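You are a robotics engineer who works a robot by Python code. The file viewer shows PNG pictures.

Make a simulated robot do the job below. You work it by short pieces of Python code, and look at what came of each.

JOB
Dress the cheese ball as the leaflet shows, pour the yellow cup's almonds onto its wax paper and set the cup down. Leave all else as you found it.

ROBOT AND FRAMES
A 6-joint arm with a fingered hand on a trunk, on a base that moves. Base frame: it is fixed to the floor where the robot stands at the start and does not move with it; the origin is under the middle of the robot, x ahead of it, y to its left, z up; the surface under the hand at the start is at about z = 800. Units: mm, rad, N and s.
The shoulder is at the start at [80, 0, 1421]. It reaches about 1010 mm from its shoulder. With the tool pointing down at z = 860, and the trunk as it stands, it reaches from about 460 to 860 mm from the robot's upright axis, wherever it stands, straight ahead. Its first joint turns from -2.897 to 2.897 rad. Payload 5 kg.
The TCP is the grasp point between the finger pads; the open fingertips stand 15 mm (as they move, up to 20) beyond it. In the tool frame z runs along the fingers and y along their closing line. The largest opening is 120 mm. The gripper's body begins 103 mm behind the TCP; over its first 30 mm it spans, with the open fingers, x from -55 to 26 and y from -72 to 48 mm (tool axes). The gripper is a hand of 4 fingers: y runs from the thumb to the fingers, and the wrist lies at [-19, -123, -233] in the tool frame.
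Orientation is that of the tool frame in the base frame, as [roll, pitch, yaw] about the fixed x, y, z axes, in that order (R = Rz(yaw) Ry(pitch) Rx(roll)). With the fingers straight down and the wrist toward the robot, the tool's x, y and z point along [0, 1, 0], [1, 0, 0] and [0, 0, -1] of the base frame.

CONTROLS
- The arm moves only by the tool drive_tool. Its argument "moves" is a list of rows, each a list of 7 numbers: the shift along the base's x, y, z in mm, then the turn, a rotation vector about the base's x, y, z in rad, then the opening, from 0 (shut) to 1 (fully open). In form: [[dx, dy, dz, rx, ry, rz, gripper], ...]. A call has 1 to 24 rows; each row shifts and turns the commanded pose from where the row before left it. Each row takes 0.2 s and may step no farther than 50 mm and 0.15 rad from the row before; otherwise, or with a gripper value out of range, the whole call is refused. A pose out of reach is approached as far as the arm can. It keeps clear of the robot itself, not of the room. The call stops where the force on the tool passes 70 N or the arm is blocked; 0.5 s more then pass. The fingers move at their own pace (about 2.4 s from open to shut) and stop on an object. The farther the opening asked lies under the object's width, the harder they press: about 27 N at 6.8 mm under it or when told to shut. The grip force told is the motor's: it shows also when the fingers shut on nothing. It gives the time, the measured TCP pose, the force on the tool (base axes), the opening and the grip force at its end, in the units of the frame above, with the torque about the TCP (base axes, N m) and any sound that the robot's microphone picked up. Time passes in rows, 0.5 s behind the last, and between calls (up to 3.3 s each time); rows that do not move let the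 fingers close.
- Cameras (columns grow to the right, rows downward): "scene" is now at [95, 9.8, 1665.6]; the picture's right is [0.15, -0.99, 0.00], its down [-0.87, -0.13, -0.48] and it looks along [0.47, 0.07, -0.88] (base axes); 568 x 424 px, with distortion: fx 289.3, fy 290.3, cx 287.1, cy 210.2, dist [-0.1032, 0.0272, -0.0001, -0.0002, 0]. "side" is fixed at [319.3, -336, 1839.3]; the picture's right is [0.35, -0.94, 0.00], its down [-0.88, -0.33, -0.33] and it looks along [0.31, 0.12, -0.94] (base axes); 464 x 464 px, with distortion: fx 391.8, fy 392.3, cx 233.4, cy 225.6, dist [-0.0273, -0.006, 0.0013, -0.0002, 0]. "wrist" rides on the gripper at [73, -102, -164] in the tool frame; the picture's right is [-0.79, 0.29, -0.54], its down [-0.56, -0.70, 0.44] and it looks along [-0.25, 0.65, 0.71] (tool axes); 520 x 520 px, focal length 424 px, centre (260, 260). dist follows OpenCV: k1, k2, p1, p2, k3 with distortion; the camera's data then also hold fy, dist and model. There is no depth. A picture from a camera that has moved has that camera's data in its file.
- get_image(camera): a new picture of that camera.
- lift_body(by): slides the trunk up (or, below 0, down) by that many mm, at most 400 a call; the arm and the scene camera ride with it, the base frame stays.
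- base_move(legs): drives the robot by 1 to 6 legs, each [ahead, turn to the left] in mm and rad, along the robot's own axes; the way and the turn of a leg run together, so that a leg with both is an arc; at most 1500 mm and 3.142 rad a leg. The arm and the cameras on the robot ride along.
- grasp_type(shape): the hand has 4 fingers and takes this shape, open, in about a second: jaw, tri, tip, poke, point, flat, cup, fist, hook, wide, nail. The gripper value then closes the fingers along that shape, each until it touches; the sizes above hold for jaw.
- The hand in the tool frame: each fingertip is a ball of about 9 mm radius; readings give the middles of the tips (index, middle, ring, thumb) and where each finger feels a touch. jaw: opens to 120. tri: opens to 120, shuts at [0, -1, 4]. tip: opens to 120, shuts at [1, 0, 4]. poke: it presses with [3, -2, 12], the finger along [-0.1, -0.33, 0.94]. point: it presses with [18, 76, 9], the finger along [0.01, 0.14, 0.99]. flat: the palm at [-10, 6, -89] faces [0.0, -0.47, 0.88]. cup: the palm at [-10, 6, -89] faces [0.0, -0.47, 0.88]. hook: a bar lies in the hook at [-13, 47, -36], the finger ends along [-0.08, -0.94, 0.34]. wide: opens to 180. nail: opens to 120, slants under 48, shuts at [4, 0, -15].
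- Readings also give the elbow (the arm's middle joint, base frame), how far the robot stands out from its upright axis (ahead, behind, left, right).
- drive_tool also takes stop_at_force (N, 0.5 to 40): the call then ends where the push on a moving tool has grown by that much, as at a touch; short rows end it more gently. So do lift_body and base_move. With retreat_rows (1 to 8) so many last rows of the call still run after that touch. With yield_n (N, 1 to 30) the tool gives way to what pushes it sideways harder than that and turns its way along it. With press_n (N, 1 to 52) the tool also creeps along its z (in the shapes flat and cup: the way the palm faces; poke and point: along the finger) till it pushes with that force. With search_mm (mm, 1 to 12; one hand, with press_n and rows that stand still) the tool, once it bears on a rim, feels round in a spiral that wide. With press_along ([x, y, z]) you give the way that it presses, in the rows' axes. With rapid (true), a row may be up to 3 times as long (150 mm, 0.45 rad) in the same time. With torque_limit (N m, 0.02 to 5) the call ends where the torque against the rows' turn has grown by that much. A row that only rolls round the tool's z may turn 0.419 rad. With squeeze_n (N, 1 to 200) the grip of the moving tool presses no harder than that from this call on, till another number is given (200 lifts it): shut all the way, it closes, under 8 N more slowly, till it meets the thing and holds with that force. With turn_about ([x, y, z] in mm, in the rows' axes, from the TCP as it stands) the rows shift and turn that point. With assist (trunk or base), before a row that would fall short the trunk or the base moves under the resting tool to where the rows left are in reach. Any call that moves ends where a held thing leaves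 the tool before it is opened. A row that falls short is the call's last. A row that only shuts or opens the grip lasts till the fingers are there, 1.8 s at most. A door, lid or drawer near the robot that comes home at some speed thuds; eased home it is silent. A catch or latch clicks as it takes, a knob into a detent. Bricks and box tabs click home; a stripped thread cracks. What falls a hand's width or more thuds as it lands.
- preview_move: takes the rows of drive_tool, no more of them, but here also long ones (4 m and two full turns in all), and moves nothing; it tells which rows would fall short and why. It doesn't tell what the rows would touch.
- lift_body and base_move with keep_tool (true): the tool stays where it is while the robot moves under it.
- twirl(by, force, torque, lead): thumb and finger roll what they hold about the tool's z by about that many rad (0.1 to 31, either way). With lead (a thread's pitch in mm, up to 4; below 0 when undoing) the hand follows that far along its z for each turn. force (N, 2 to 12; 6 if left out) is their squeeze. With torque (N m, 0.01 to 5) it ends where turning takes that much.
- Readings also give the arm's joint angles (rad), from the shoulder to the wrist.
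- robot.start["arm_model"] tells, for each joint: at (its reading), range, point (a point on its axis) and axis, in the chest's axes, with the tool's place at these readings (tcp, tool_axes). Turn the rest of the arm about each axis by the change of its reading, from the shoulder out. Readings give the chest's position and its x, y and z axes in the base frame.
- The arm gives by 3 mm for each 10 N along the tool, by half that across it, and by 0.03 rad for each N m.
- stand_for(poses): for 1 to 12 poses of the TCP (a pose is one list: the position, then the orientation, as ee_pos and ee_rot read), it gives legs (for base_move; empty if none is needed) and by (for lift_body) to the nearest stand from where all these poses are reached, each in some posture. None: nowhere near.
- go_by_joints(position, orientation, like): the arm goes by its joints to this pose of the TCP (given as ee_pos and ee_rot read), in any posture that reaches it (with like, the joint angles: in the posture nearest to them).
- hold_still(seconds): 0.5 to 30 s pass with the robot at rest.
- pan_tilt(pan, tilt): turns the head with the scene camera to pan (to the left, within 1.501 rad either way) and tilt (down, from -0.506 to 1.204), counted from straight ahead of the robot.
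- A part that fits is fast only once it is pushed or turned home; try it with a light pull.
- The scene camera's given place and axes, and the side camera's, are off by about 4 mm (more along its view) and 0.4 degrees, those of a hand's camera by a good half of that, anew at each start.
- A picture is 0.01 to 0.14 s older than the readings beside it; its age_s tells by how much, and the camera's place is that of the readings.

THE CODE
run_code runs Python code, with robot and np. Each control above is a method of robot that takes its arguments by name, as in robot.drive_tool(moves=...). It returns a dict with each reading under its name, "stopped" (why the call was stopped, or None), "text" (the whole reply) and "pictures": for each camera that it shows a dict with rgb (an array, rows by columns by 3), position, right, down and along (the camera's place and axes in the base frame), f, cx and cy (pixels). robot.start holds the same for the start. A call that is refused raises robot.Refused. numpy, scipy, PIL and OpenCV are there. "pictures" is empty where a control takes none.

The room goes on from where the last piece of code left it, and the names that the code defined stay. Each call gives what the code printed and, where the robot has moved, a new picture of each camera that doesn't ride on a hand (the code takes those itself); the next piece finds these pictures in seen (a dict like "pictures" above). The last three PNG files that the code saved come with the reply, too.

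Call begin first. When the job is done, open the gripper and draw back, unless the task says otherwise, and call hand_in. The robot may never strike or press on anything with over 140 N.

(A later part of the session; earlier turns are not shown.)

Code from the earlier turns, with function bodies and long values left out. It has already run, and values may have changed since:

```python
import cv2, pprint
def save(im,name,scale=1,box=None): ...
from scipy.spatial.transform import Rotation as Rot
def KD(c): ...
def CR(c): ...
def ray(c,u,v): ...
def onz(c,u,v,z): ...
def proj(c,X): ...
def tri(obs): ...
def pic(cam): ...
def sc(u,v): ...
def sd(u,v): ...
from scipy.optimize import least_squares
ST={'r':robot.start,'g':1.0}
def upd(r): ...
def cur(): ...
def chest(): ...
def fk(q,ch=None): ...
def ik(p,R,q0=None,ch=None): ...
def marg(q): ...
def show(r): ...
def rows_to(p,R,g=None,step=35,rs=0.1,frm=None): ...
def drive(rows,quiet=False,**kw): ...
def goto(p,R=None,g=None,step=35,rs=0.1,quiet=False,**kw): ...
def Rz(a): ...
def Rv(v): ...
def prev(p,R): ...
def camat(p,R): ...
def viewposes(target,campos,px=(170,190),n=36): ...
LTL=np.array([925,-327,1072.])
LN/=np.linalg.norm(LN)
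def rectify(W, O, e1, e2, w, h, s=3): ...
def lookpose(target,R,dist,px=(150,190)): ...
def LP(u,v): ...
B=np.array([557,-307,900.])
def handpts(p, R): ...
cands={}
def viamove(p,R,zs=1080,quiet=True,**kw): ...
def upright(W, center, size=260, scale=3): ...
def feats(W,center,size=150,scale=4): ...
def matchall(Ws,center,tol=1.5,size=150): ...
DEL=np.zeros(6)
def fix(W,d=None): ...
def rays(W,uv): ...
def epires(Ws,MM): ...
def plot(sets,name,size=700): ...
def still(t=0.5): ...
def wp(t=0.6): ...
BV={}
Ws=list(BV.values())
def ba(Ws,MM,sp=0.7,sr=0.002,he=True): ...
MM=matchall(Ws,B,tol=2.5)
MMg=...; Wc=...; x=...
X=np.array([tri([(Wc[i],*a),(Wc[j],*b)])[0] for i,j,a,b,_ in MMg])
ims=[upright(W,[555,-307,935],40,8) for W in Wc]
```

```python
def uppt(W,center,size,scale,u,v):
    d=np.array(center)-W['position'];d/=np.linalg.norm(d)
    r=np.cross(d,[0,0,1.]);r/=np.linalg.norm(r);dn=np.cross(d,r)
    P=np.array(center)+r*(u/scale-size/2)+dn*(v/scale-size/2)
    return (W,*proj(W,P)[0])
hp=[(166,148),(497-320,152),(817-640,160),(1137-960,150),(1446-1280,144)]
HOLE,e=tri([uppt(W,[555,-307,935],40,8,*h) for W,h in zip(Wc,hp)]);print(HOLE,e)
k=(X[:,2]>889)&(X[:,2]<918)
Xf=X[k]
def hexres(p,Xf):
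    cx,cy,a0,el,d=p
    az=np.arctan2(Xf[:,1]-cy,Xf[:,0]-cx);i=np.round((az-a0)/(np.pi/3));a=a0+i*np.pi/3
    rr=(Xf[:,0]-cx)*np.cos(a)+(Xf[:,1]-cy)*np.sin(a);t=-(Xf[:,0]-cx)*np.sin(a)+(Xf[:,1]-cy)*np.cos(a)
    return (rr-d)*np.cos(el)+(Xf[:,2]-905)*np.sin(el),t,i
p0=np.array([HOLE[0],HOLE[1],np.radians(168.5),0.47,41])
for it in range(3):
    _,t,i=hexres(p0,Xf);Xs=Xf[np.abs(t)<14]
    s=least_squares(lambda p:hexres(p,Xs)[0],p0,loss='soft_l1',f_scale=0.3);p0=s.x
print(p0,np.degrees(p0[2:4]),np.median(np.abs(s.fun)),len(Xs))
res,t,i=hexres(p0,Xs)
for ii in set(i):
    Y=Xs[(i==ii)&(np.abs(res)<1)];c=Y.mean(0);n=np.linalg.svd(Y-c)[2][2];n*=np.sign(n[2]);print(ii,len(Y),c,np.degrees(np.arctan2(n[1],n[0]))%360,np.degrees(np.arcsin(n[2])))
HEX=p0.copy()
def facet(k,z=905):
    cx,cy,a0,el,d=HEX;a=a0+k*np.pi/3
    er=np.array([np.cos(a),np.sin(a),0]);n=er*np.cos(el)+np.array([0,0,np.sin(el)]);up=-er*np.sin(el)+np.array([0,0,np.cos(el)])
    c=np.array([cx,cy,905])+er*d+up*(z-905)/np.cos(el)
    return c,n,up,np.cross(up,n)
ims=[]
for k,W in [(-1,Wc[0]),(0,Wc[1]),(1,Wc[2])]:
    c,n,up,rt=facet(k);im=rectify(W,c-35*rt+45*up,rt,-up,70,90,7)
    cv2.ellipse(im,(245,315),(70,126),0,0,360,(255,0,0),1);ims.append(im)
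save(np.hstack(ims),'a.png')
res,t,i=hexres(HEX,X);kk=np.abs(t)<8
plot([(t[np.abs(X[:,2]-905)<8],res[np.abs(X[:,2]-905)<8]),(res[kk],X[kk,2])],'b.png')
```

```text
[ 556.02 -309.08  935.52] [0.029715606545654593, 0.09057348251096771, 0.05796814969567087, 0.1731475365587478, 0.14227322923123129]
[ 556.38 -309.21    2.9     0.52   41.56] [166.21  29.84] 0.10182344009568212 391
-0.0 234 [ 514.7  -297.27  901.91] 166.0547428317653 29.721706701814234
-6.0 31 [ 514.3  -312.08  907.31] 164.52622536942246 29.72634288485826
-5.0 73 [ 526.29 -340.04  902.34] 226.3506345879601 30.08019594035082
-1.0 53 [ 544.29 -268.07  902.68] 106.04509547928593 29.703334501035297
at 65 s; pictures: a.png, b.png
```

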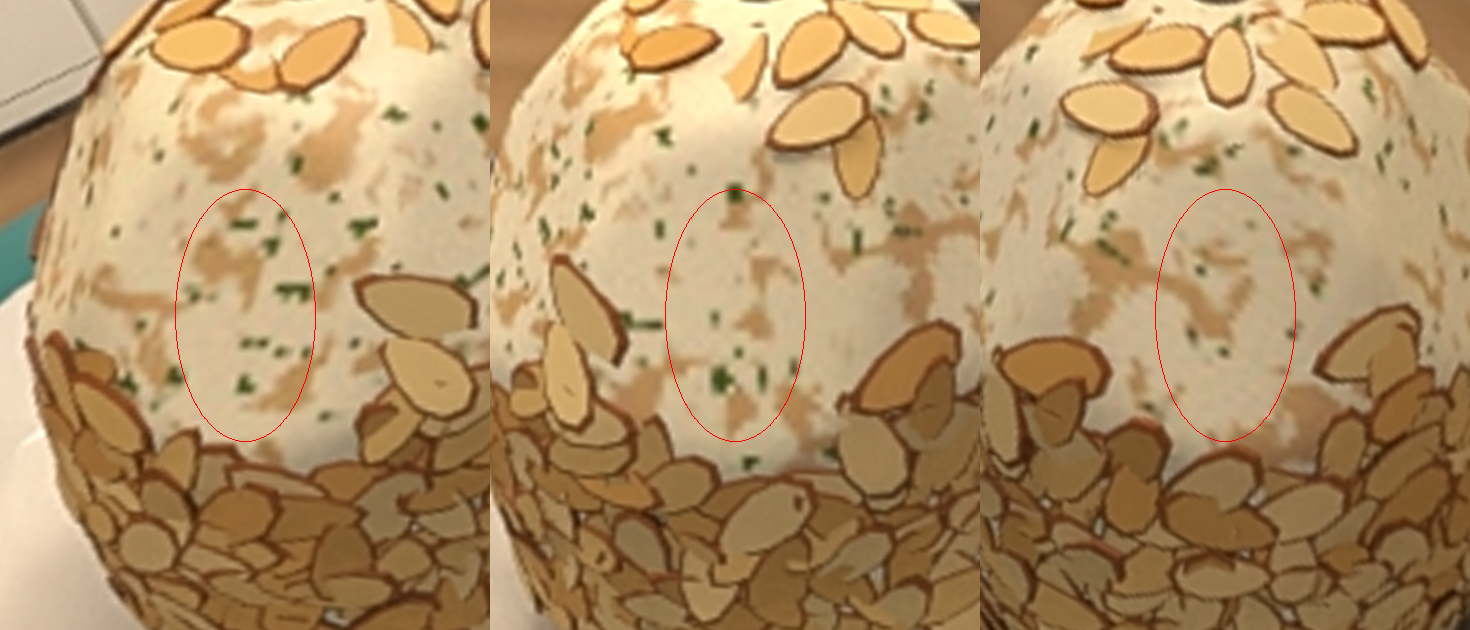

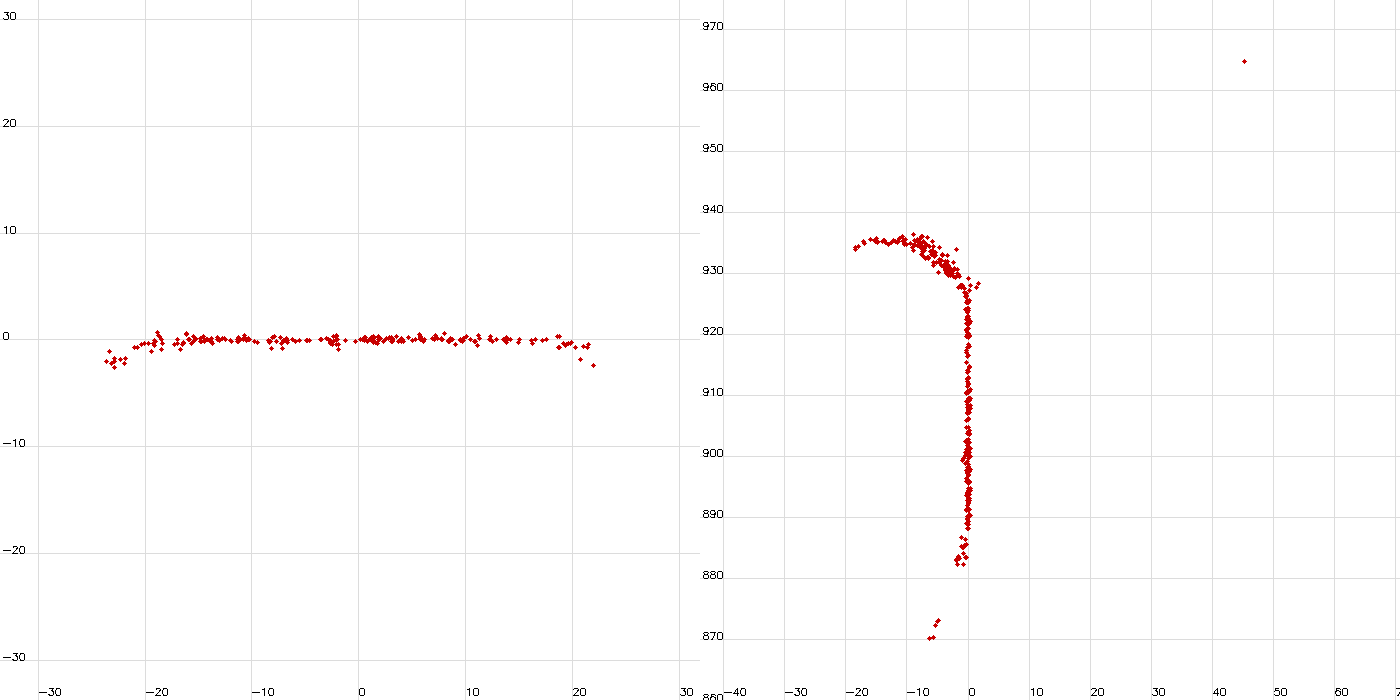

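```python
DEL=DEL+x[:6]
PC=np.array([695,85,815.])
def bestview(T,az,el,dist,px=(160,200),zmin=900,qn=(0,0.3,0,1.8,0,-1.5,0)):
    d=np.array([np.cos(np.radians(az))*np.cos(np.radians(el)),np.sin(np.radians(az))*np.cos(np.radians(el)),np.sin(np.radians(el))])
    best=None
    for a,p,R,q in viewposes(T,T+d*dist,px=px,n=18):
        H=handpts(p,R)
        if H[:,2].min()<zmin or marg(q)<0.15: continue
        cost=np.abs(q-np.array(qn)).sum()
        if best is None or cost<best[0]: best=(cost,p,R,q)
    return best
PVs=[]
for az,el in [(180,70),(130,40),(225,40),(180,25)]:
    b=bestview(PC,az,el,300,zmin=880)
    print(az,el,b and (b[1],b[2][:,2],b[3],fk(b[3])[2][3]))
    PVs.append(b)
```

```text
180 70 (array([626.57,   9.74, 907.21]), array([-0.36,  0.01, -0.93]), array([ 0.01,  0.4 ,  0.  ,  1.62, -0.01, -1.74,  0.01]), array([ 272.67,   -3.42, 1058.41]))
130 40 (array([621.3 ,  83.83, 930.83]), array([-0.2 , -0.72, -0.67]), array([-0.49,  0.4 ,  0.  ,  1.47, -0.86, -1.69,  0.02]), array([ 253.01,   90.99, 1060.06]))
225 40 (array([700.07, -23.31, 899.21]), array([ 0.43, -0.11, -0.9 ]), array([ 0.24,  0.34,  0.  ,  1.53,  0.65, -1.36, -1.57]), array([ 246.45,  -40.82, 1047.74]))
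180 25 (array([612.09,  13.23, 897.61]), array([ 0.51, -0.52, -0.69]), array([-0.16, -0.13,  0.  ,  1.94, -0.31, -0.75, -0.58]), array([  66.26,   -2.73, 1010.35]))
at 65 s; pictures: none, as the robot has not moved
```

```python
PW=[]
for i,b in enumerate(PVs):
    r=viamove(b[1],b[2],zs=1060 if i==0 else 950); PW.append(wp())
Wf=[fix(W) for W in PW]
ims=[upright(W,PC,200,3.2) for W in Wf]
save(np.vstack([np.hstack(ims[:2]),np.hstack(ims[2:])]),'a.png')
save(PW[0],'b.png',2)
```

```text
at 79 s; pictures: scene, side, a.png, b.png
```

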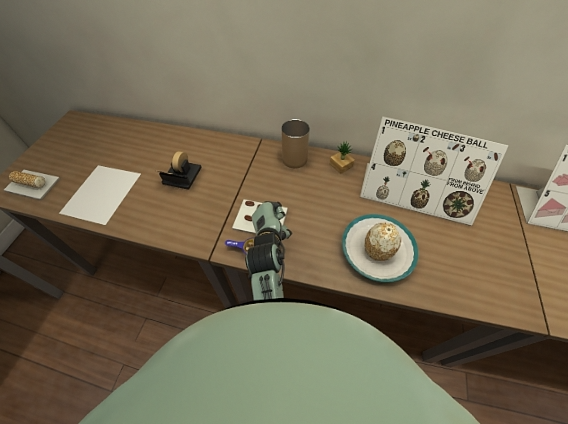

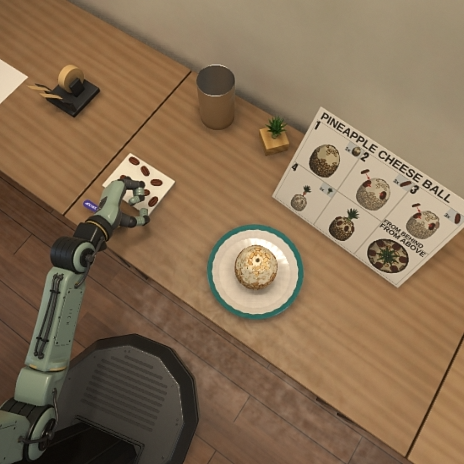

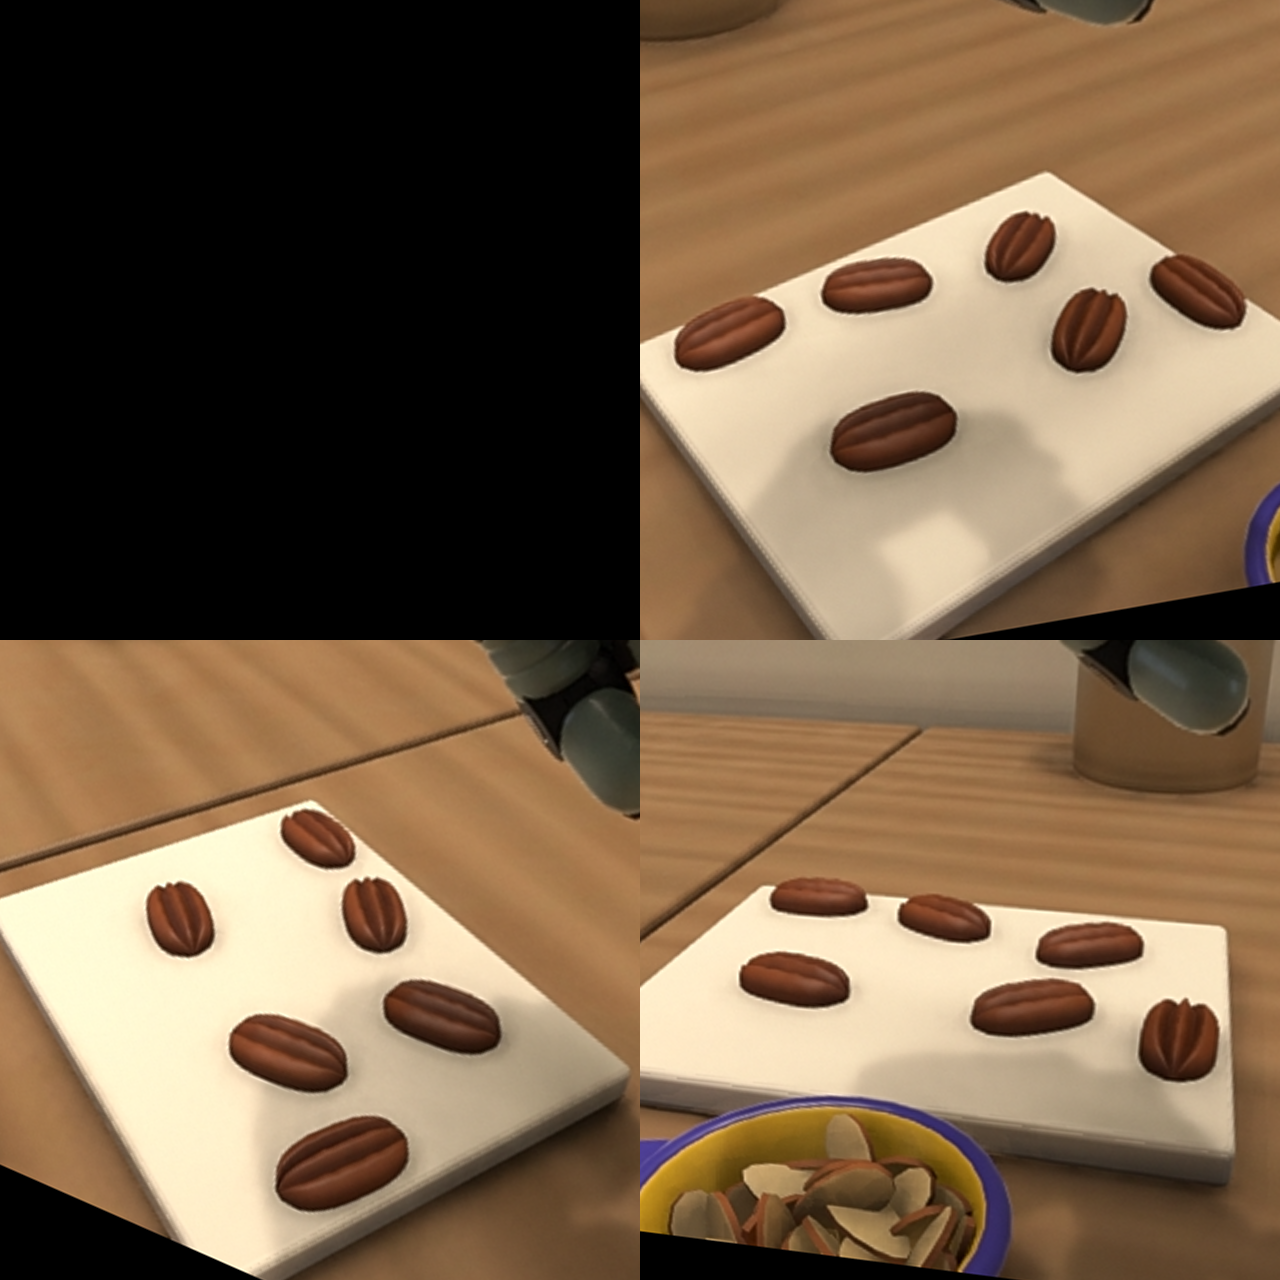

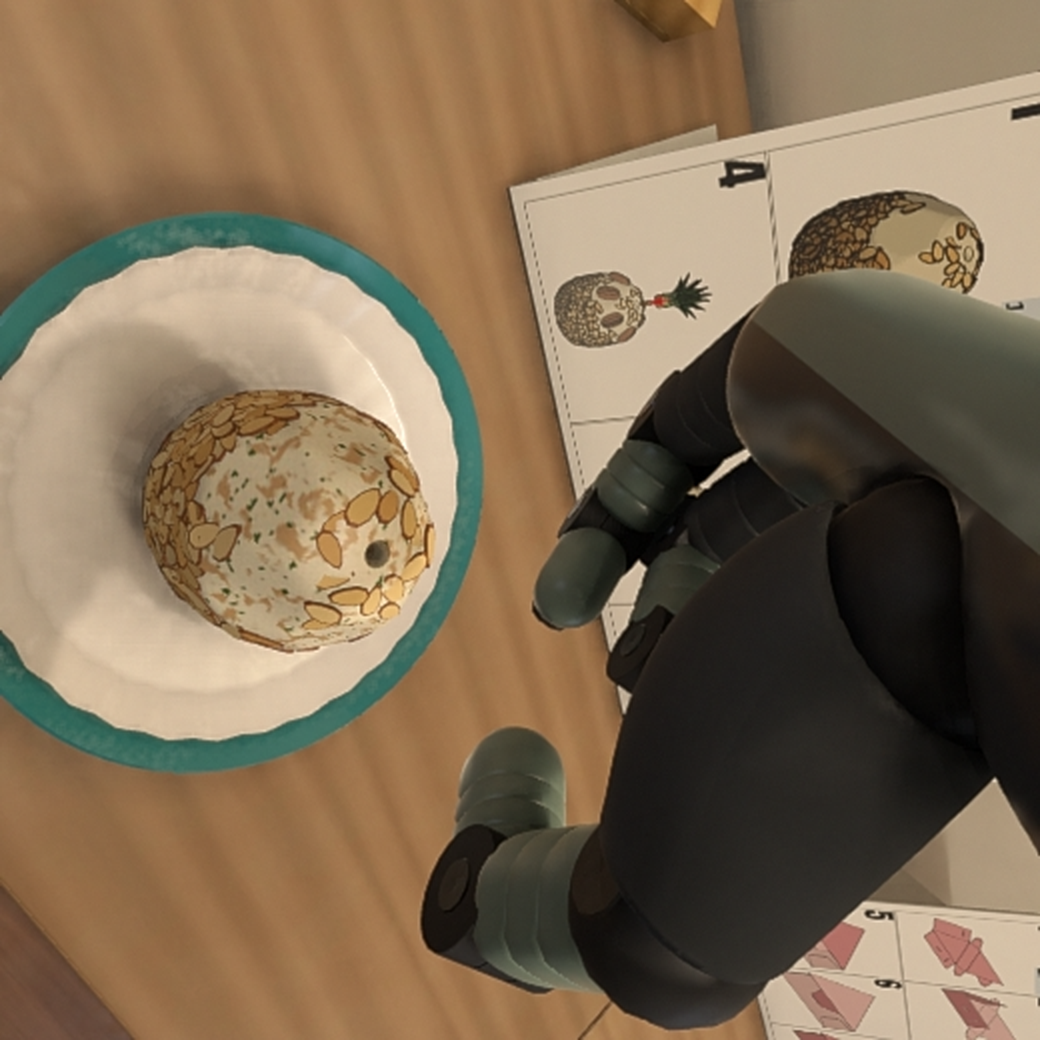

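```python
def checkrows(rows,frm=None,q0=None,ch=None):
    p,R=frm if frm else cur();q=np.array(ST['r']['joint angles'] if q0 is None else q0);worst=0;mm=9;ez=9999
    for r in rows:
        p=p+np.array(r[:3]);R=Rv(r[3:6])@R
        q,e=ik(p,R,q,ch);worst=max(worst,e);mm=min(mm,marg(q));ez=min(ez,fk(q,ch)[2][3:,2].min())
    return worst,mm,q,ez
def drive(rows,quiet=False,**kw):
    p,R=cur()
    for i in range(0,len(rows),24):
        ch=rows[i:i+24]
        for r_ in ch: p=p+np.array(r_[:3]);R=Rv(r_[3:6])@R
        r=upd(robot.drive_tool(moves=ch,**kw)); ST['g']=ch[-1][6]
        err=np.linalg.norm(cur()[0]-p);er=np.linalg.norm(Rot.from_matrix(cur()[1]@R.T).as_rotvec())
        if r['stopped']: break
        if (err>12 or er>0.06) and not any(k in kw for k in('press_n','turn_about','yield_n')):
            print('SHORT',err,er,r['text']);r['stopped']='short';break
    if not quiet or r['stopped']: show(r)
    return r
b=PVs[0]
r=viamove(b[1],b[2],zs=950); PW[0]=wp()
Wf=[fix(W) for W in PW]
ex_=np.array([0,-1.,0]);ey_=np.array([-1.,0,0])
ims=[rectify(W,np.array([785,205,812.]),ex_,ey_,220,200,3) for W in Wf]
save(np.vstack([np.hstack(ims[:2]),np.hstack(ims[2:])]),'a.png')
```

```text
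at 83 s; pictures: scene, side, a.png
```

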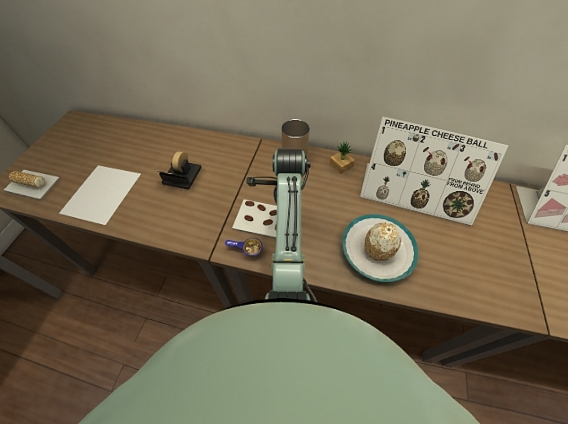

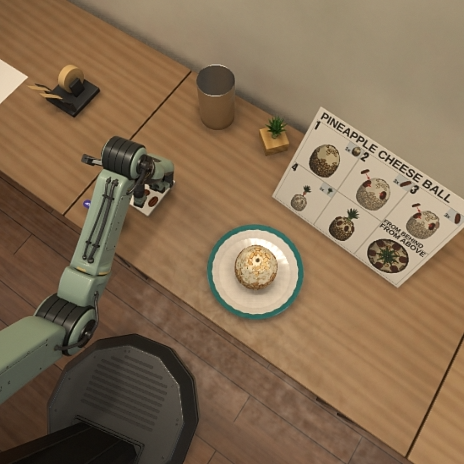

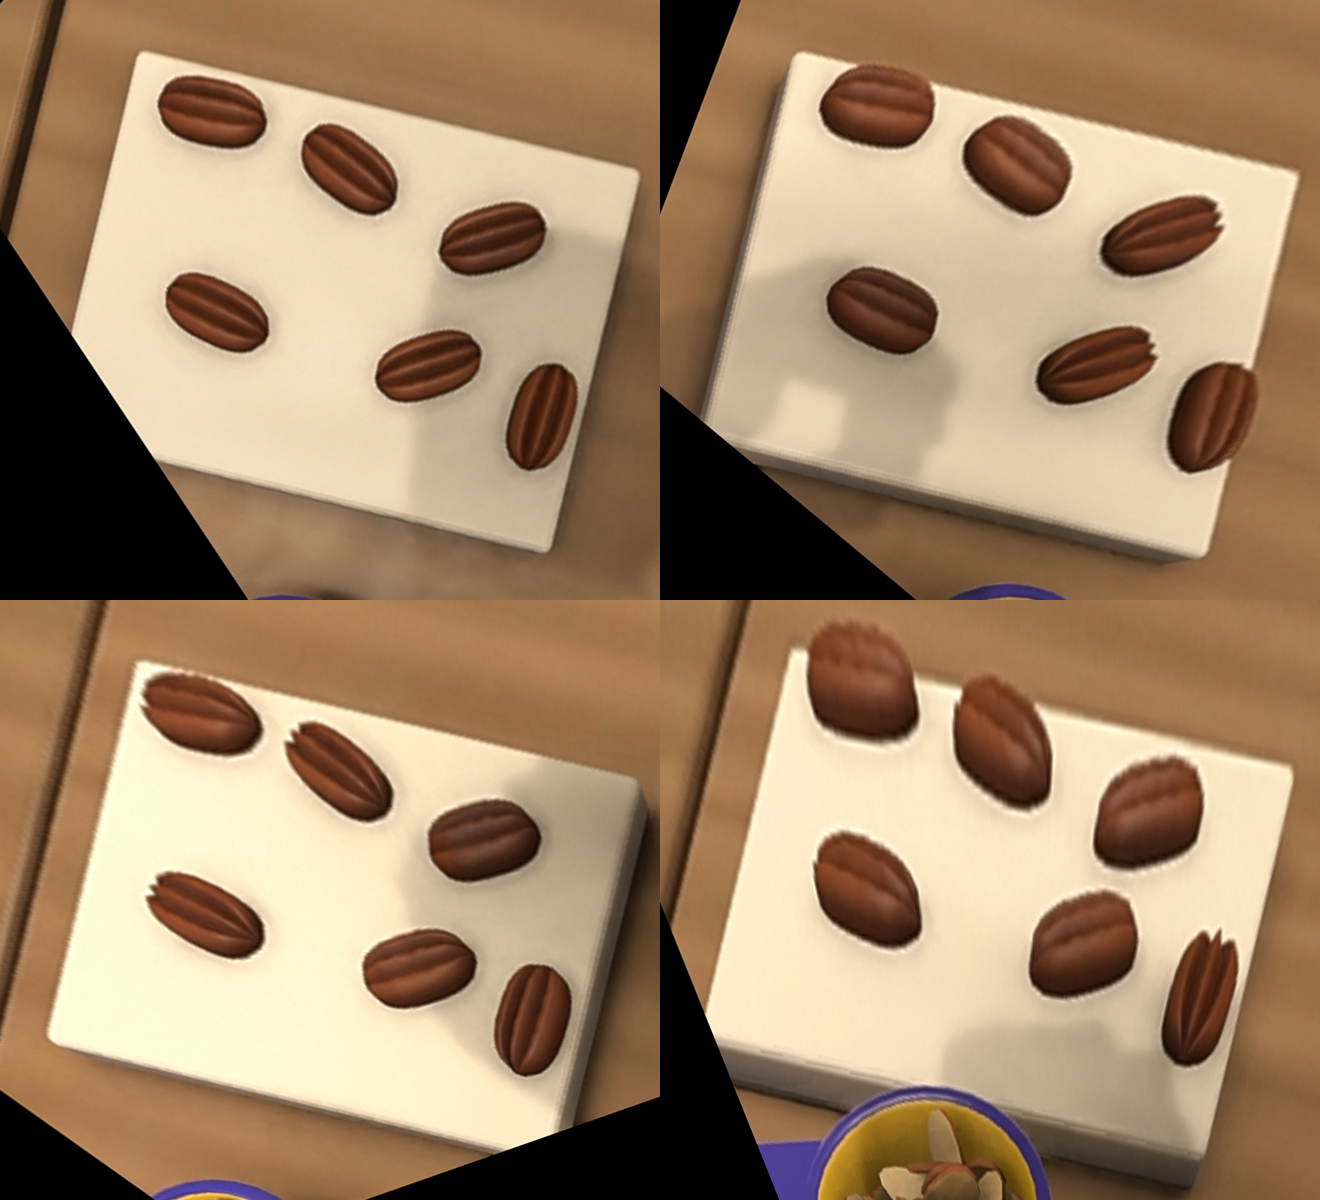

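```python
def pecmask(W):
    a=np.asarray(W['rgb'],float);r,g,b=a[...,0],a[...,1],a[...,2]
    return ((g<0.62*r+4)&(g<125)&(b<g+8)&(r>g+6)).astype(np.uint8)
def pecmodel(L=36,Wd=22,H=10,e=2.3,h0=2.5,ez=2.5):
    P=[]
    for t in np.linspace(0,2*np.pi,40,endpoint=False):
        c,s=np.cos(t),np.sin(t);x=np.sign(c)*abs(c)**(2/e)*L/2;y=np.sign(s)*abs(s)**(2/e)*Wd/2
        P.append([x*0.95,y*0.95,0])
        for ph in np.linspace(0,np.pi/2,6): k=max(np.cos(ph),0)**(2/ez);P.append([x*k,y*k,h0+(H-h0)*np.sin(ph)**(2/ez)])
    return np.array(P)
DIRS=np.array([[np.cos(t),np.sin(t)] for t in np.linspace(0,2*np.pi,32,endpoint=False)])
def blobsup(W,X):
    m=pecmask(W);m=cv2.morphologyEx(m,cv2.MORPH_CLOSE,np.ones((3,3),np.uint8));n,lab,st,ce=cv2.connectedComponentsWithStats(m);uv=proj(W,X)[0]
    ok=[i for i in range(1,n) if 300<st[i,4]<6000]
    i=min(ok,key=lambda i:np.linalg.norm(ce[i]-uv));ys,xs=np.nonzero(lab==i)
    return (np.c_[xs,ys]@DIRS.T).max(0)+0.4
P0=[(748,134,78),(729,89,46),(706,41,109),(681,132,66),(663,62,108),(646,24,-13)]
SUP=[[blobsup(W,[a,b,816]) for W in Wf] for a,b,_ in P0]
def f(x):
    M=pecmodel(*x[:6]);res=[];Wx=[fix(W,DEL+np.r_[0,0,0,x[25+2*j:27+2*j]/1000,0]) for j,W in enumerate(PW)]
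    for i in range(6):
        a,b,t=x[7+3*i:10+3*i];Y=M@Rz(np.radians(t)).T+[a,b,x[6]]
        for j,W in enumerate(Wx): res.append((proj(W,Y)@DIRS.T).max(0)-SUP[i][j])
    return np.r_[np.concatenate(res),x[25:]/1.0]
s=least_squares(f,np.r_[36,22,10,2.3,2.5,2.5,812,np.ravel(P0),np.zeros(8)],loss='soft_l1')
print(s.x[:7],s.x[25:],np.std(s.fun));PEC=s.x[7:25].reshape(6,3);print(PEC);PSH=s.x[:6];ZB=s.x[6]
```

```text
code22:11: RuntimeWarning: divide by zero encountered in scalar power
  for ph in np.linspace(0,np.pi/2,6): k=max(np.cos(ph),0)**(2/ez);P.append([x*k,y*k,h0+(H-h0)*np.sin(ph)**(2/ez)])
code22:24: RuntimeWarning: invalid value encountered in matmul
  a,b,t=x[7+3*i:10+3*i];Y=M@Rz(np.radians(t)).T+[a,b,x[6]]
[ 35.08  20.03   8.28   2.36   0.1    3.23 813.15] [-0.02  4.84 -1.32  0.73  0.89 -4.73  3.03  1.1 ] 0.4418304581815319
[[745.45 135.28  78.36]
 [726.37  89.85  52.38]
 [703.49  42.57 106.03]
 [679.22 133.7   63.94]
 [661.51  63.78 107.3 ]
 [644.75  26.25 -16.84]]
at 83 s; pictures: none, as the robot has not moved
```

```python
def placeR(k,mode,beta,sgn=1):
    c,n,up,rt=facet(k,907.5)
    b=np.radians(beta);z=-n*np.cos(b)-up*np.sin(b);u=up*np.cos(b)-n*np.sin(b)
    y=-u if mode=='L' else sgn*rt
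    return c+n*10,np.array([np.cross(y,z),y,z]).T
def ikall(p,R,ch=None):
    out=[]
    for q5 in(-2,0,2):
      for q6 in (-1.4,1.4):
        for q7 in (-2,0,2):
            q,e=ik(p,R,[0.5,0.5,0,1.5,q5,q6,q7],ch)
            if e<1 and not any(np.abs(q-o).max()<0.05 for o in out): out.append(q)
    return out
for k in range(6):
    print('facet',k,round(np.degrees(HEX[2])+60*k)%360)
    for mode,beta,sgn in [('L',0,1),('W',0,1),('W',0,-1),('W',30,1),('W',30,-1),('W',45,1),('W',45,-1)]:
        p,R=placeR(k,mode,beta,sgn)
        for dz in (0,130):
            qs=[q for q in ikall(p,R,(np.array([0,0,1420.+dz]),np.eye(3))) if q[5]<0]
            if qs: print('   ',mode,beta,sgn,dz,[(q,round(marg(q),2)) for q in qs])
```

```text
facet 0 166
    L 0 1 0 [(array([ 0.69,  0.06,  0.  ,  1.98,  0.17, -1.67,  2.74]), 0.26)]
    L 0 1 130 [(array([ 0.69,  0.01,  0.  ,  1.65,  0.18, -1.3 ,  2.67]), 0.33)]
    W 0 1 0 [(array([ 0.47, -0.24,  0.  ,  1.91, -0.73, -0.7 ,  2.05]), 0.65)]
    W 0 1 130 [(array([ 0.47, -0.18,  0.  ,  1.47, -1.22, -0.48,  2.62]), 0.38)]
    W 0 -1 0 [(array([ 1.05,  0.12,  0.  ,  1.64,  1.16, -1.6 , -2.62]), 0.38)]
    W 0 -1 130 [(array([ 1.05,  0.16,  0.  ,  1.2 ,  1.18, -1.45, -2.99]), 0.02)]
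    W 30 1 0 [(array([ 0.42, -0.02,  0.  ,  1.98, -0.56, -1.36,  1.52]), 0.59)]
    W 30 1 130 [(array([ 0.42, -0.05,  0.  ,  1.62, -0.65, -1.05,  1.75]), 0.94)]
    W 30 -1 0 [(array([ 0.92,  0.32,  0.  ,  1.6 ,  0.85, -1.87, -2.14]), 0.14)]
    W 30 -1 130 [(array([ 0.92,  0.3 ,  0.  ,  1.24,  0.81, -1.61, -2.42]), 0.4)]
    W 45 1 0 [(array([ 0.4 ,  0.13,  0.  ,  1.89, -0.6 , -1.63,  1.35]), 0.37)]
    W 45 1 130 [(array([ 0.4 ,  0.08,  0.  ,  1.56, -0.62, -1.32,  1.56]), 0.68)]
    W 45 -1 0 [(array([ 0.85,  0.44,  0.  ,  1.46,  0.74, -2.  , -1.98]), 0.01)]
    W 45 -1 130 [(array([ 0.85,  0.43,  0.  ,  1.1 ,  0.67, -1.71, -2.23]), 0.3)]
facet 1 226
    L 0 1 0 [(array([ 0.92,  0.44,  0.  ,  1.44,  0.43, -1.91,  1.56]), 0.09)]
    L 0 1 130 [(array([ 0.92,  0.44,  0.  ,  1.06,  0.4 , -1.56,  1.4 ]), 0.44)]
    W 0 1 0 [(array([ 1.1 ,  0.2 ,  0.  ,  1.43,  1.12, -1.25, -0.12]), 0.75)]
    W 0 1 130 [(array([ 1.1 ,  0.31,  0.  ,  0.88,  1.29, -1.09, -0.57]), 0.85)]
    W 30 1 0 [(array([ 0.94,  0.17,  0.  ,  1.74,  0.54, -1.31,  0.03]), 0.7)]
    W 30 1 130 [(array([ 0.94,  0.16,  0.  ,  1.38,  0.64, -0.99, -0.2 ]), 1.01)]
    W 45 1 0 [(array([ 0.81,  0.18,  0.  ,  1.82,  0.25, -1.35,  0.07]), 0.66)]
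    W 45 1 130 [(array([ 0.81,  0.14,  0.  ,  1.49,  0.29, -0.99, -0.04]), 1.02)]
facet 2 286
    W 30 1 0 [(array([ 0.9 ,  0.83,  0.  ,  0.66,  0.79, -1.65, -1.01]), 0.35)]
    W 45 1 0 [(array([ 0.87,  0.62,  0.  ,  1.12,  0.69, -1.65, -0.97]), 0.36)]
    W 45 1 130 [(array([ 0.87,  0.72,  0.  ,  0.55,  0.72, -1.29, -1.28]), 0.51)]
facet 3 346
    W 30 -1 0 [(array([ 0.33,  1.01,  0.  ,  0.33, -0.7 , -1.75,  1.31]), 0.25)]
    W 45 -1 0 [(array([ 0.34,  0.69,  0.  ,  1.03, -0.7 , -1.83,  1.23]), 0.17)]
    W 45 -1 130 [(array([ 0.34,  0.89,  0.  ,  0.23, -0.69, -1.37,  1.61]), 0.2)]
facet 4 46
    L 0 1 0 [(array([ 0.29,  0.75,  0.  ,  0.89, -0.37, -1.82, -1.16]), 0.19)]
    W 0 -1 0 [(array([ 0.09,  0.46,  0.  ,  1.14, -1.16, -1.55,  0.29]), 0.46)]
    W 0 -1 130 [(array([ 0.09,  0.74,  0.  ,  0.21, -1.25, -1.3 ,  0.9 ]), 0.17)]
    W 30 -1 0 [(array([ 0.23,  0.34,  0.  ,  1.57, -0.71, -1.5 ,  0.25]), 0.51)]
    W 30 -1 130 [(array([ 0.23,  0.32,  0.  ,  1.2 , -0.77, -1.22,  0.51]), 0.79)]
    W 45 -1 0 [(array([ 0.34,  0.28,  0.  ,  1.7 , -0.46, -1.46,  0.26]), 0.55)]
    W 45 -1 130 [(array([ 0.34,  0.25,  0.  ,  1.37, -0.51, -1.13,  0.44]), 0.87)]
facet 5 106
    L 0 1 0 [(array([ 0.27,  0.23,  0.  ,  1.75, -0.35, -1.76, -2.23]), 0.25)]
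    L 0 1 130 [(array([ 0.27,  0.2 ,  0.  ,  1.42, -0.35, -1.41, -2.1 ]), 0.6)]
    W 0 1 0 [(array([ 0.05,  0.37,  0.  ,  1.19, -1.13, -1.92,  2.98]), 0.02)]
    W 0 1 130 [(array([ 0.05,  0.63,  0.  ,  0.3 , -1.02, -1.61, -2.74]), 0.26)]
    W 0 -1 0 [(array([ 0.37, -0.16,  0.  ,  1.95, -0.31, -0.65, -0.9 ]), 0.62)]
    W 0 -1 130 [(array([ 0.37, -0.14,  0.  ,  1.53, -0.67, -0.31, -0.51]), 1.02)]
    W 30 1 130 [(array([ 0.18,  0.49,  0.  ,  0.87, -0.7 , -1.79,  2.85]), 0.15)]
    W 30 -1 0 [(array([ 0.56,  0.03,  0.  ,  1.98,  0.2 , -1.22, -1.02]), 0.59)]
    W 30 -1 130 [(array([ 0.56, -0.01,  0.  ,  1.64,  0.25, -0.85, -1.11]), 0.92)]
    W 45 1 130 [(array([ 0.26,  0.56,  0.  ,  0.84, -0.54, -1.85,  2.65]), 0.16)]
    W 45 -1 0 [(array([ 0.66,  0.15,  0.  ,  1.89,  0.37, -1.45, -0.96]), 0.56)]
    W 45 -1 130 [(array([ 0.66,  0.1 ,  0.  ,  1.57,  0.42, -1.11, -1.11]), 0.9)]
at 83 s; pictures: none, as the robot has not moved
```

```python
def Rpick(az,beta=0,sgn=1):
    # az: azimuth of tool y; hand leans toward +x side for sgn=1
    y=np.array([np.cos(np.radians(az)),np.sin(np.radians(az)),0]);z=np.array([0,0,-1.]);x=np.cross(y,z)
    b=np.radians(beta)*sgn;z2=z*np.cos(b)-x*np.sin(b)
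    return np.array([np.cross(y,z2),y,z2]).T
def settle(p,R,tol=0.5,n=3,g=None):
    for i in range(n):
        p0,R0=cur()
        if np.linalg.norm(p0-p)<tol and np.linalg.norm(Rot.from_matrix(R@R0.T).as_rotvec())<0.006: break
        drive(rows_to(p,R,g)+[[0,0,0,0,0,0,ST['g'] if g is None else g]],True)
    return cur()[0]-p
def mark(W,pts,scale=2,box=None,rad=None):
    im=np.asarray(W['rgb'],np.uint8);x0,y0=(box[0],box[1]) if box else (0,0)
    if box: im=im[box[1]:box[3],box[0]:box[2]]
    im=cv2.resize(im,None,fx=scale,fy=scale,interpolation=cv2.INTER_CUBIC)
    for P in pts:
        uv=proj(W,P)[0];c=(int(round((uv[0]-x0+.5)*scale-.5)),int(round((uv[1]-y0+.5)*scale-.5)))
        rr=int(rad*W['f']/((P-W['position'])@W['along'])*scale) if rad else 2
        cv2.circle(im,c,rr,(255,0,0),1)
    return im
def tips():
    p,R=cur();return p+np.array(ST['r']['fingertips'])@R.T
i=3;a,b,t=PEC[i];R=Rpick(t-90)
goto([a,b,900],R,quiet=True)
upd(robot.grasp_type(shape='tip'));ST['g']=1
ims=[]
for g in (0.33,0.17,0.0):
    r=drive([[0,0,0,0,0,0,g]],True);W=fix(wp());r=ST['r'];print(g,r['opening'],r['fingertips'],r['grip_force'])
    ims.append(mark(W,tips()[[0,3]],2.5,(180,220,380,480),9))
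save(np.hstack(ims),'a.png')
drive([[0,0,0,0,0,0,0.33]],True)
```

```text
0.33 37.9 [[-0.3, 27.8, 5.2], [-12.6, -5.3, -55.6], [-33.0, -8.1, -66.1], [0.5, -29.7, 3.7]] 0.1
0.17 21.0 [[2.1, 18.7, 5.0], [-12.0, -3.9, -55.1], [-32.8, -7.9, -65.3], [-0.1, -20.5, 1.9]] 0.0
0.0 0.3 [[3.7, 5.8, 4.8], [-10.8, -3.2, -65.0], [-33.6, -6.5, -74.3], [-1.0, -5.9, 3.2]] 26.7
at 94 s; pictures: scene, side, a.png
```

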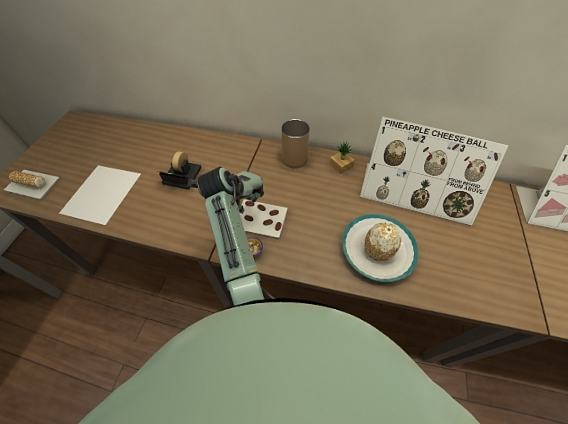

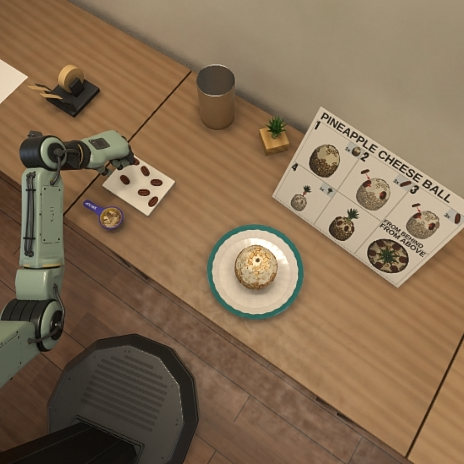

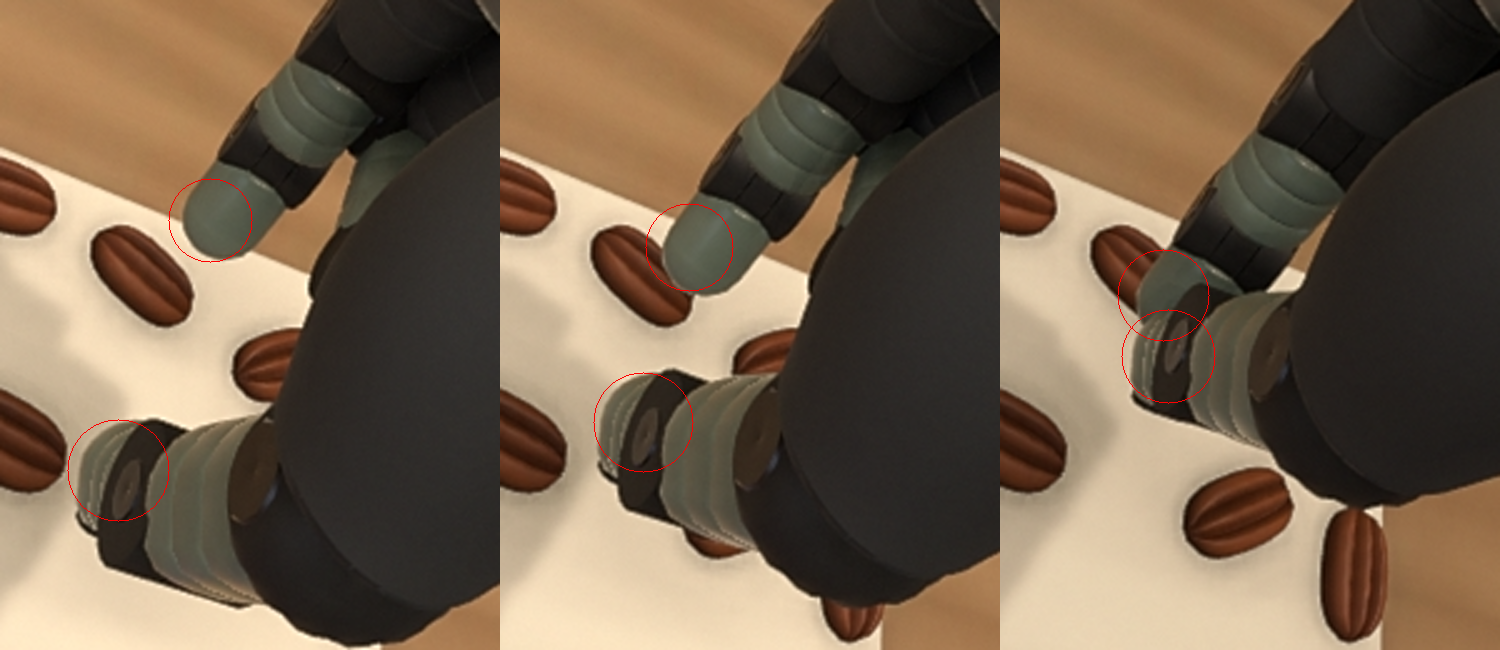

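```python
def plan_via(p,R,zs,frm=None):
    p0,R0=frm if frm else cur();z=max(zs,p0[2],p[2])
    rows=rows_to([p0[0],p0[1],z],R0,frm=(p0,R0))
    rows+=rows_to([p[0],p[1],z],R,frm=(np.array([p0[0],p0[1],z]),R0))
    rows+=rows_to(p,R,frm=(np.array([p[0],p[1],z]),R))
    return rows
def viamove(p,R,zs=1040,quiet=True,**kw):
    rows=plan_via(p,R,zs);e,m,q,ez=checkrows(rows)
    if e>1 or m<0.03: raise RuntimeError(f'path bad {e} {m} {q}')
    return drive(rows,quiet,**kw)
d=np.array([-np.cos(0.7)*0.97,np.cos(0.7)*0.24,np.sin(0.7)])
L=[]
for px in [(130,130),(330,70),(100,380)]:
  for a,p,R,q in viewposes(B,B+d*330,px=px,n=12):
    H=handpts(p,R)
    if H[:,2].min()>870 and marg(q)>0.2 and q[5]<0: print(px,round(a,2),p,q,round(np.linalg.norm(H-B,axis=1).min()),round(((H-LTL)@LN).min()),fk(q)[2][3]);L.append((px,a,p,R,q))
```

```text
(130, 130) 1.05 [ 507.36 -309.11 1084.53] [ 0.67 -0.04  0.    2.36  0.28 -1.28 -2.17] 172 328 [  97.4   -12.95 1010.2 ]
(130, 130) 1.57 [ 480.94 -357.49 1067.89] [ 0.77  0.06  0.    2.3   0.25 -1.4  -1.7 ] 172 324 [ 125.06  -42.85 1014.42]
(130, 130) 2.09 [ 443.99 -384.7  1033.09] [ 0.89  0.11  0.    2.23  0.28 -1.49 -1.26] 172 325 [ 132.32  -63.35 1018.03]
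(130, 130) 2.62 [ 406.42 -383.44  989.47] [ 1.    0.11  0.    2.17  0.33 -1.56 -0.85] 172 327 [ 124.08  -67.75 1017.78]
(130, 130) 3.14 [ 378.3  -354.05  948.7 ] [ 1.09  0.05  0.    2.12  0.41 -1.6  -0.45] 172 334 [ 108.11  -53.33 1014.16]
(130, 130) 3.67 [ 367.15 -304.41  921.73] [ 1.16 -0.03  0.    2.11  0.5  -1.63 -0.02] 172 344 [  90.15  -21.75 1010.36]
(130, 130) 4.19 [ 375.97 -247.82  915.76] [ 1.17 -0.15  0.    2.13  0.6  -1.61  0.43] 172 355 [  71.77   20.79 1010.2 ]
(130, 130) 4.71 [ 402.4  -199.44  932.41] [ 1.12 -0.26  0.    2.18  0.7  -1.54  0.95] 172 363 [  50.07   62.55 1015.45]
(130, 130) 5.24 [ 439.35 -172.23  967.2 ] [ 0.98 -0.35  0.    2.25  0.74 -1.39  1.53] 172 365 [  23.14   85.98 1022.71]
(130, 130) 5.76 [ 476.92 -173.49 1010.83] [ 0.8  -0.36  0.    2.32  0.68 -1.21  2.2 ] 172 358 [   4.45   78.46 1024.3 ]
(330, 70) 0.0 [ 501.22 -184.71 1055.41] [ 0.84 -0.36  0.    2.14  1.13 -0.87  1.51] 138 336 [   9.52   79.25 1023.52]
(330, 70) 0.52 [ 517.52 -236.76 1089.01] [ 0.63 -0.34  0.    2.22  0.58 -0.56  2.48] 138 329 [   0.53   58.34 1021.63]
(330, 70) 1.05 [ 511.78 -299.55 1100.29] [ 0.51 -0.23  0.    2.27 -0.1  -0.72 -2.76] 138 322 [  31.95   28.02 1013.41]
(330, 70) 1.57 [ 485.54 -356.27 1086.23] [ 0.52 -0.08  0.    2.27 -0.29 -1.08 -2.22] 138 318 [  84.53   -1.77 1009.65]
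(330, 70) 2.09 [ 445.82 -391.72 1050.6 ] [ 0.61  0.06  0.    2.23 -0.26 -1.41 -1.84] 138 317 [ 130.34  -34.49 1014.22]
(330, 70) 2.62 [ 403.28 -396.39 1002.94] [ 0.74  0.15  0.    2.16 -0.14 -1.68 -1.49] 138 320 [ 153.21  -65.94 1021.73]
(330, 70) 5.24 [ 424.7  -162.04  960.83] [ 1.13 -0.15  0.    1.99  1.06 -1.65  0.55] 138 344 [  69.98   22.8  1010.35]
(330, 70) 5.76 [ 467.24 -157.36 1008.49] [ 1.03 -0.28  0.    2.06  1.19 -1.31  0.98] 138 342 [  41.52   65.93 1016.72]
(100, 380) 0.52 [ 502.08 -248.64 1030.45] [ 0.8   0.11  0.    2.23  0.69 -1.76 -1.86] 156 336 [ 139.59  -59.9  1018.51]
(100, 380) 1.05 [ 502.79 -283.83 1041.3 ] [ 0.92  0.14  0.    2.16  0.83 -1.63 -1.46] 156 327 [ 138.27  -75.79 1021.04]
(100, 380) 1.57 [ 491.06 -318.57 1037.69] [ 1.04  0.12  0.    2.09  0.91 -1.46 -1.09] 156 321 [ 123.93  -72.85 1018.66]
(100, 380) 2.09 [ 470.04 -343.53 1020.6 ] [ 1.12  0.04  0.    2.06  0.93 -1.29 -0.72] 156 319 [ 104.66  -49.85 1013.49]
(100, 380) 2.62 [ 445.37 -352.04  994.61] [ 1.17 -0.07  0.    2.06  0.86 -1.13 -0.3 ] 156 322 [  84.97  -10.31 1009.79]
(100, 380) 3.14 [ 423.64 -341.8   966.67] [ 1.15 -0.19  0.    2.09  0.7  -1.    0.23] 156 328 [  64.23   36.93 1011.54]
(100, 380) 3.67 [ 410.69 -315.57  944.28] [ 1.06 -0.31  0.    2.16  0.43 -0.95  0.9 ] 156 338 [  37.75   75.88 1018.84]
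(100, 380) 4.19 [ 409.99 -280.38  933.44] [ 0.87 -0.37  0.    2.24  0.15 -1.05  1.66] 156 347 [   8.59   86.19 1025.13]
(100, 380) 4.71 [ 421.71 -245.64  937.05] [ 0.68 -0.35  0.    2.31  0.03 -1.3   2.35] 156 353 [   1.18   64.87 1022.51]
at 94 s; pictures: none, as the robot has not moved
```

```python
seq=[((130,130),5.24),((130,130),4.19),((130,130),3.14),((130,130),2.09),((130,130),1.05),((330,70),1.57),((330,70),2.62),((100,380),1.57),((100,380),3.14),((100,380),4.19)]
CW=[]
for n_,(px,a) in enumerate(seq):
    _,_,p,R,q=[l for l in L if l[0]==px and abs(l[1]-a)<0.02][0]
    r=viamove(p,R,zs=1000 if n_==0 else 900)
    if r['stopped']: break
    CW.append(wp())
save(np.vstack([np.hstack([W['rgb'] for W in CW[:5]]),np.hstack([W['rgb'] for W in CW[5:]])]),'a.png',0.55)
```

```text
SHORT 32.821208342119924 0.0499833588433534 clock: 133.9
ee_pos: [408.2, -284.1, 966.0]
ee_rot: [-2.234, -0.818, -1.056]
ft_force: [0.7, -0.6, -0.9]
moment: [-0.01, 0.0, -0.02]
opening: 38.7
grip_force: 0.0
shape: tip
fingertips: [[0.6, 29.0, 4.7], [-11.2, -5.0, -56.1], [-33.3, -9.2, -66.0], [0.5, -29.8, 3.1]]
joint angles: [0.883, -0.356, 0.0, 2.314, 0.15, -1.122, 1.621]
elbow: [13.8, 83.4, 1023.1]
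out of reach, approached as far as the arm can: row 12 (row 12: the arm would meet the robot's body; short by 4.0 mm and 0.052 rad)
joints allow a turn about the tool's z of: [1.222, 0.0]
trunk travel left (down, up): [-700.0, 140.0]
robot x, y, heading: [3.3, -1.0, -0.001]
stands out: [436.0, 296.0, 338.0, 339.0]
chest position: [0.3, 0.7, 1418.5]
chest axes: [[1.0, 0.0, 0.0], [0.0, 1.0, 0.0], [0.0, 0.0, 1.0]]
head pan, tilt: [0.0, 0.948]
pos [408.2, -284.1, 966.0] rot [-2.234, -0.818, -1.056] F [0.7, -0.6, -0.9] M [-0.01, 0.0, -0.02] open 38.7 gf 0.0 q [0.883, -0.356, 0.0, 2.314, 0.15, -1.122, 1.621] stop short
    {'out of reach, approached as far as the arm can': "row 12 (row 12: the arm would meet the robot's body; short by 4.0 mm and 0.052 rad)", "joints allow a turn about the tool's z of": [1.222, 0.0]}
Traceback (most recent call last):
  File "code26", line 9, in <module>
    save(np.vstack([np.hstack([W['rgb'] for W in CW[:5]]),np.hstack([W['rgb'] for W in CW[5:]])]),'a.png',0.55)
         ~~~~~~~~~^^^^^^^^^^^^^^^^^^^^^^^^^^^^^^^^^^^^^^^^^^^^^^^^^^^^^^^^^^^^^^^^^^^^^^^^^^^^^^^
ValueError: all the input array dimensions except for the concatenation axis must match exactly, but along dimension 1, the array at index 0 has size 2600 and the array at index 1 has size 2080
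at 134 s; pictures: scene, side
```

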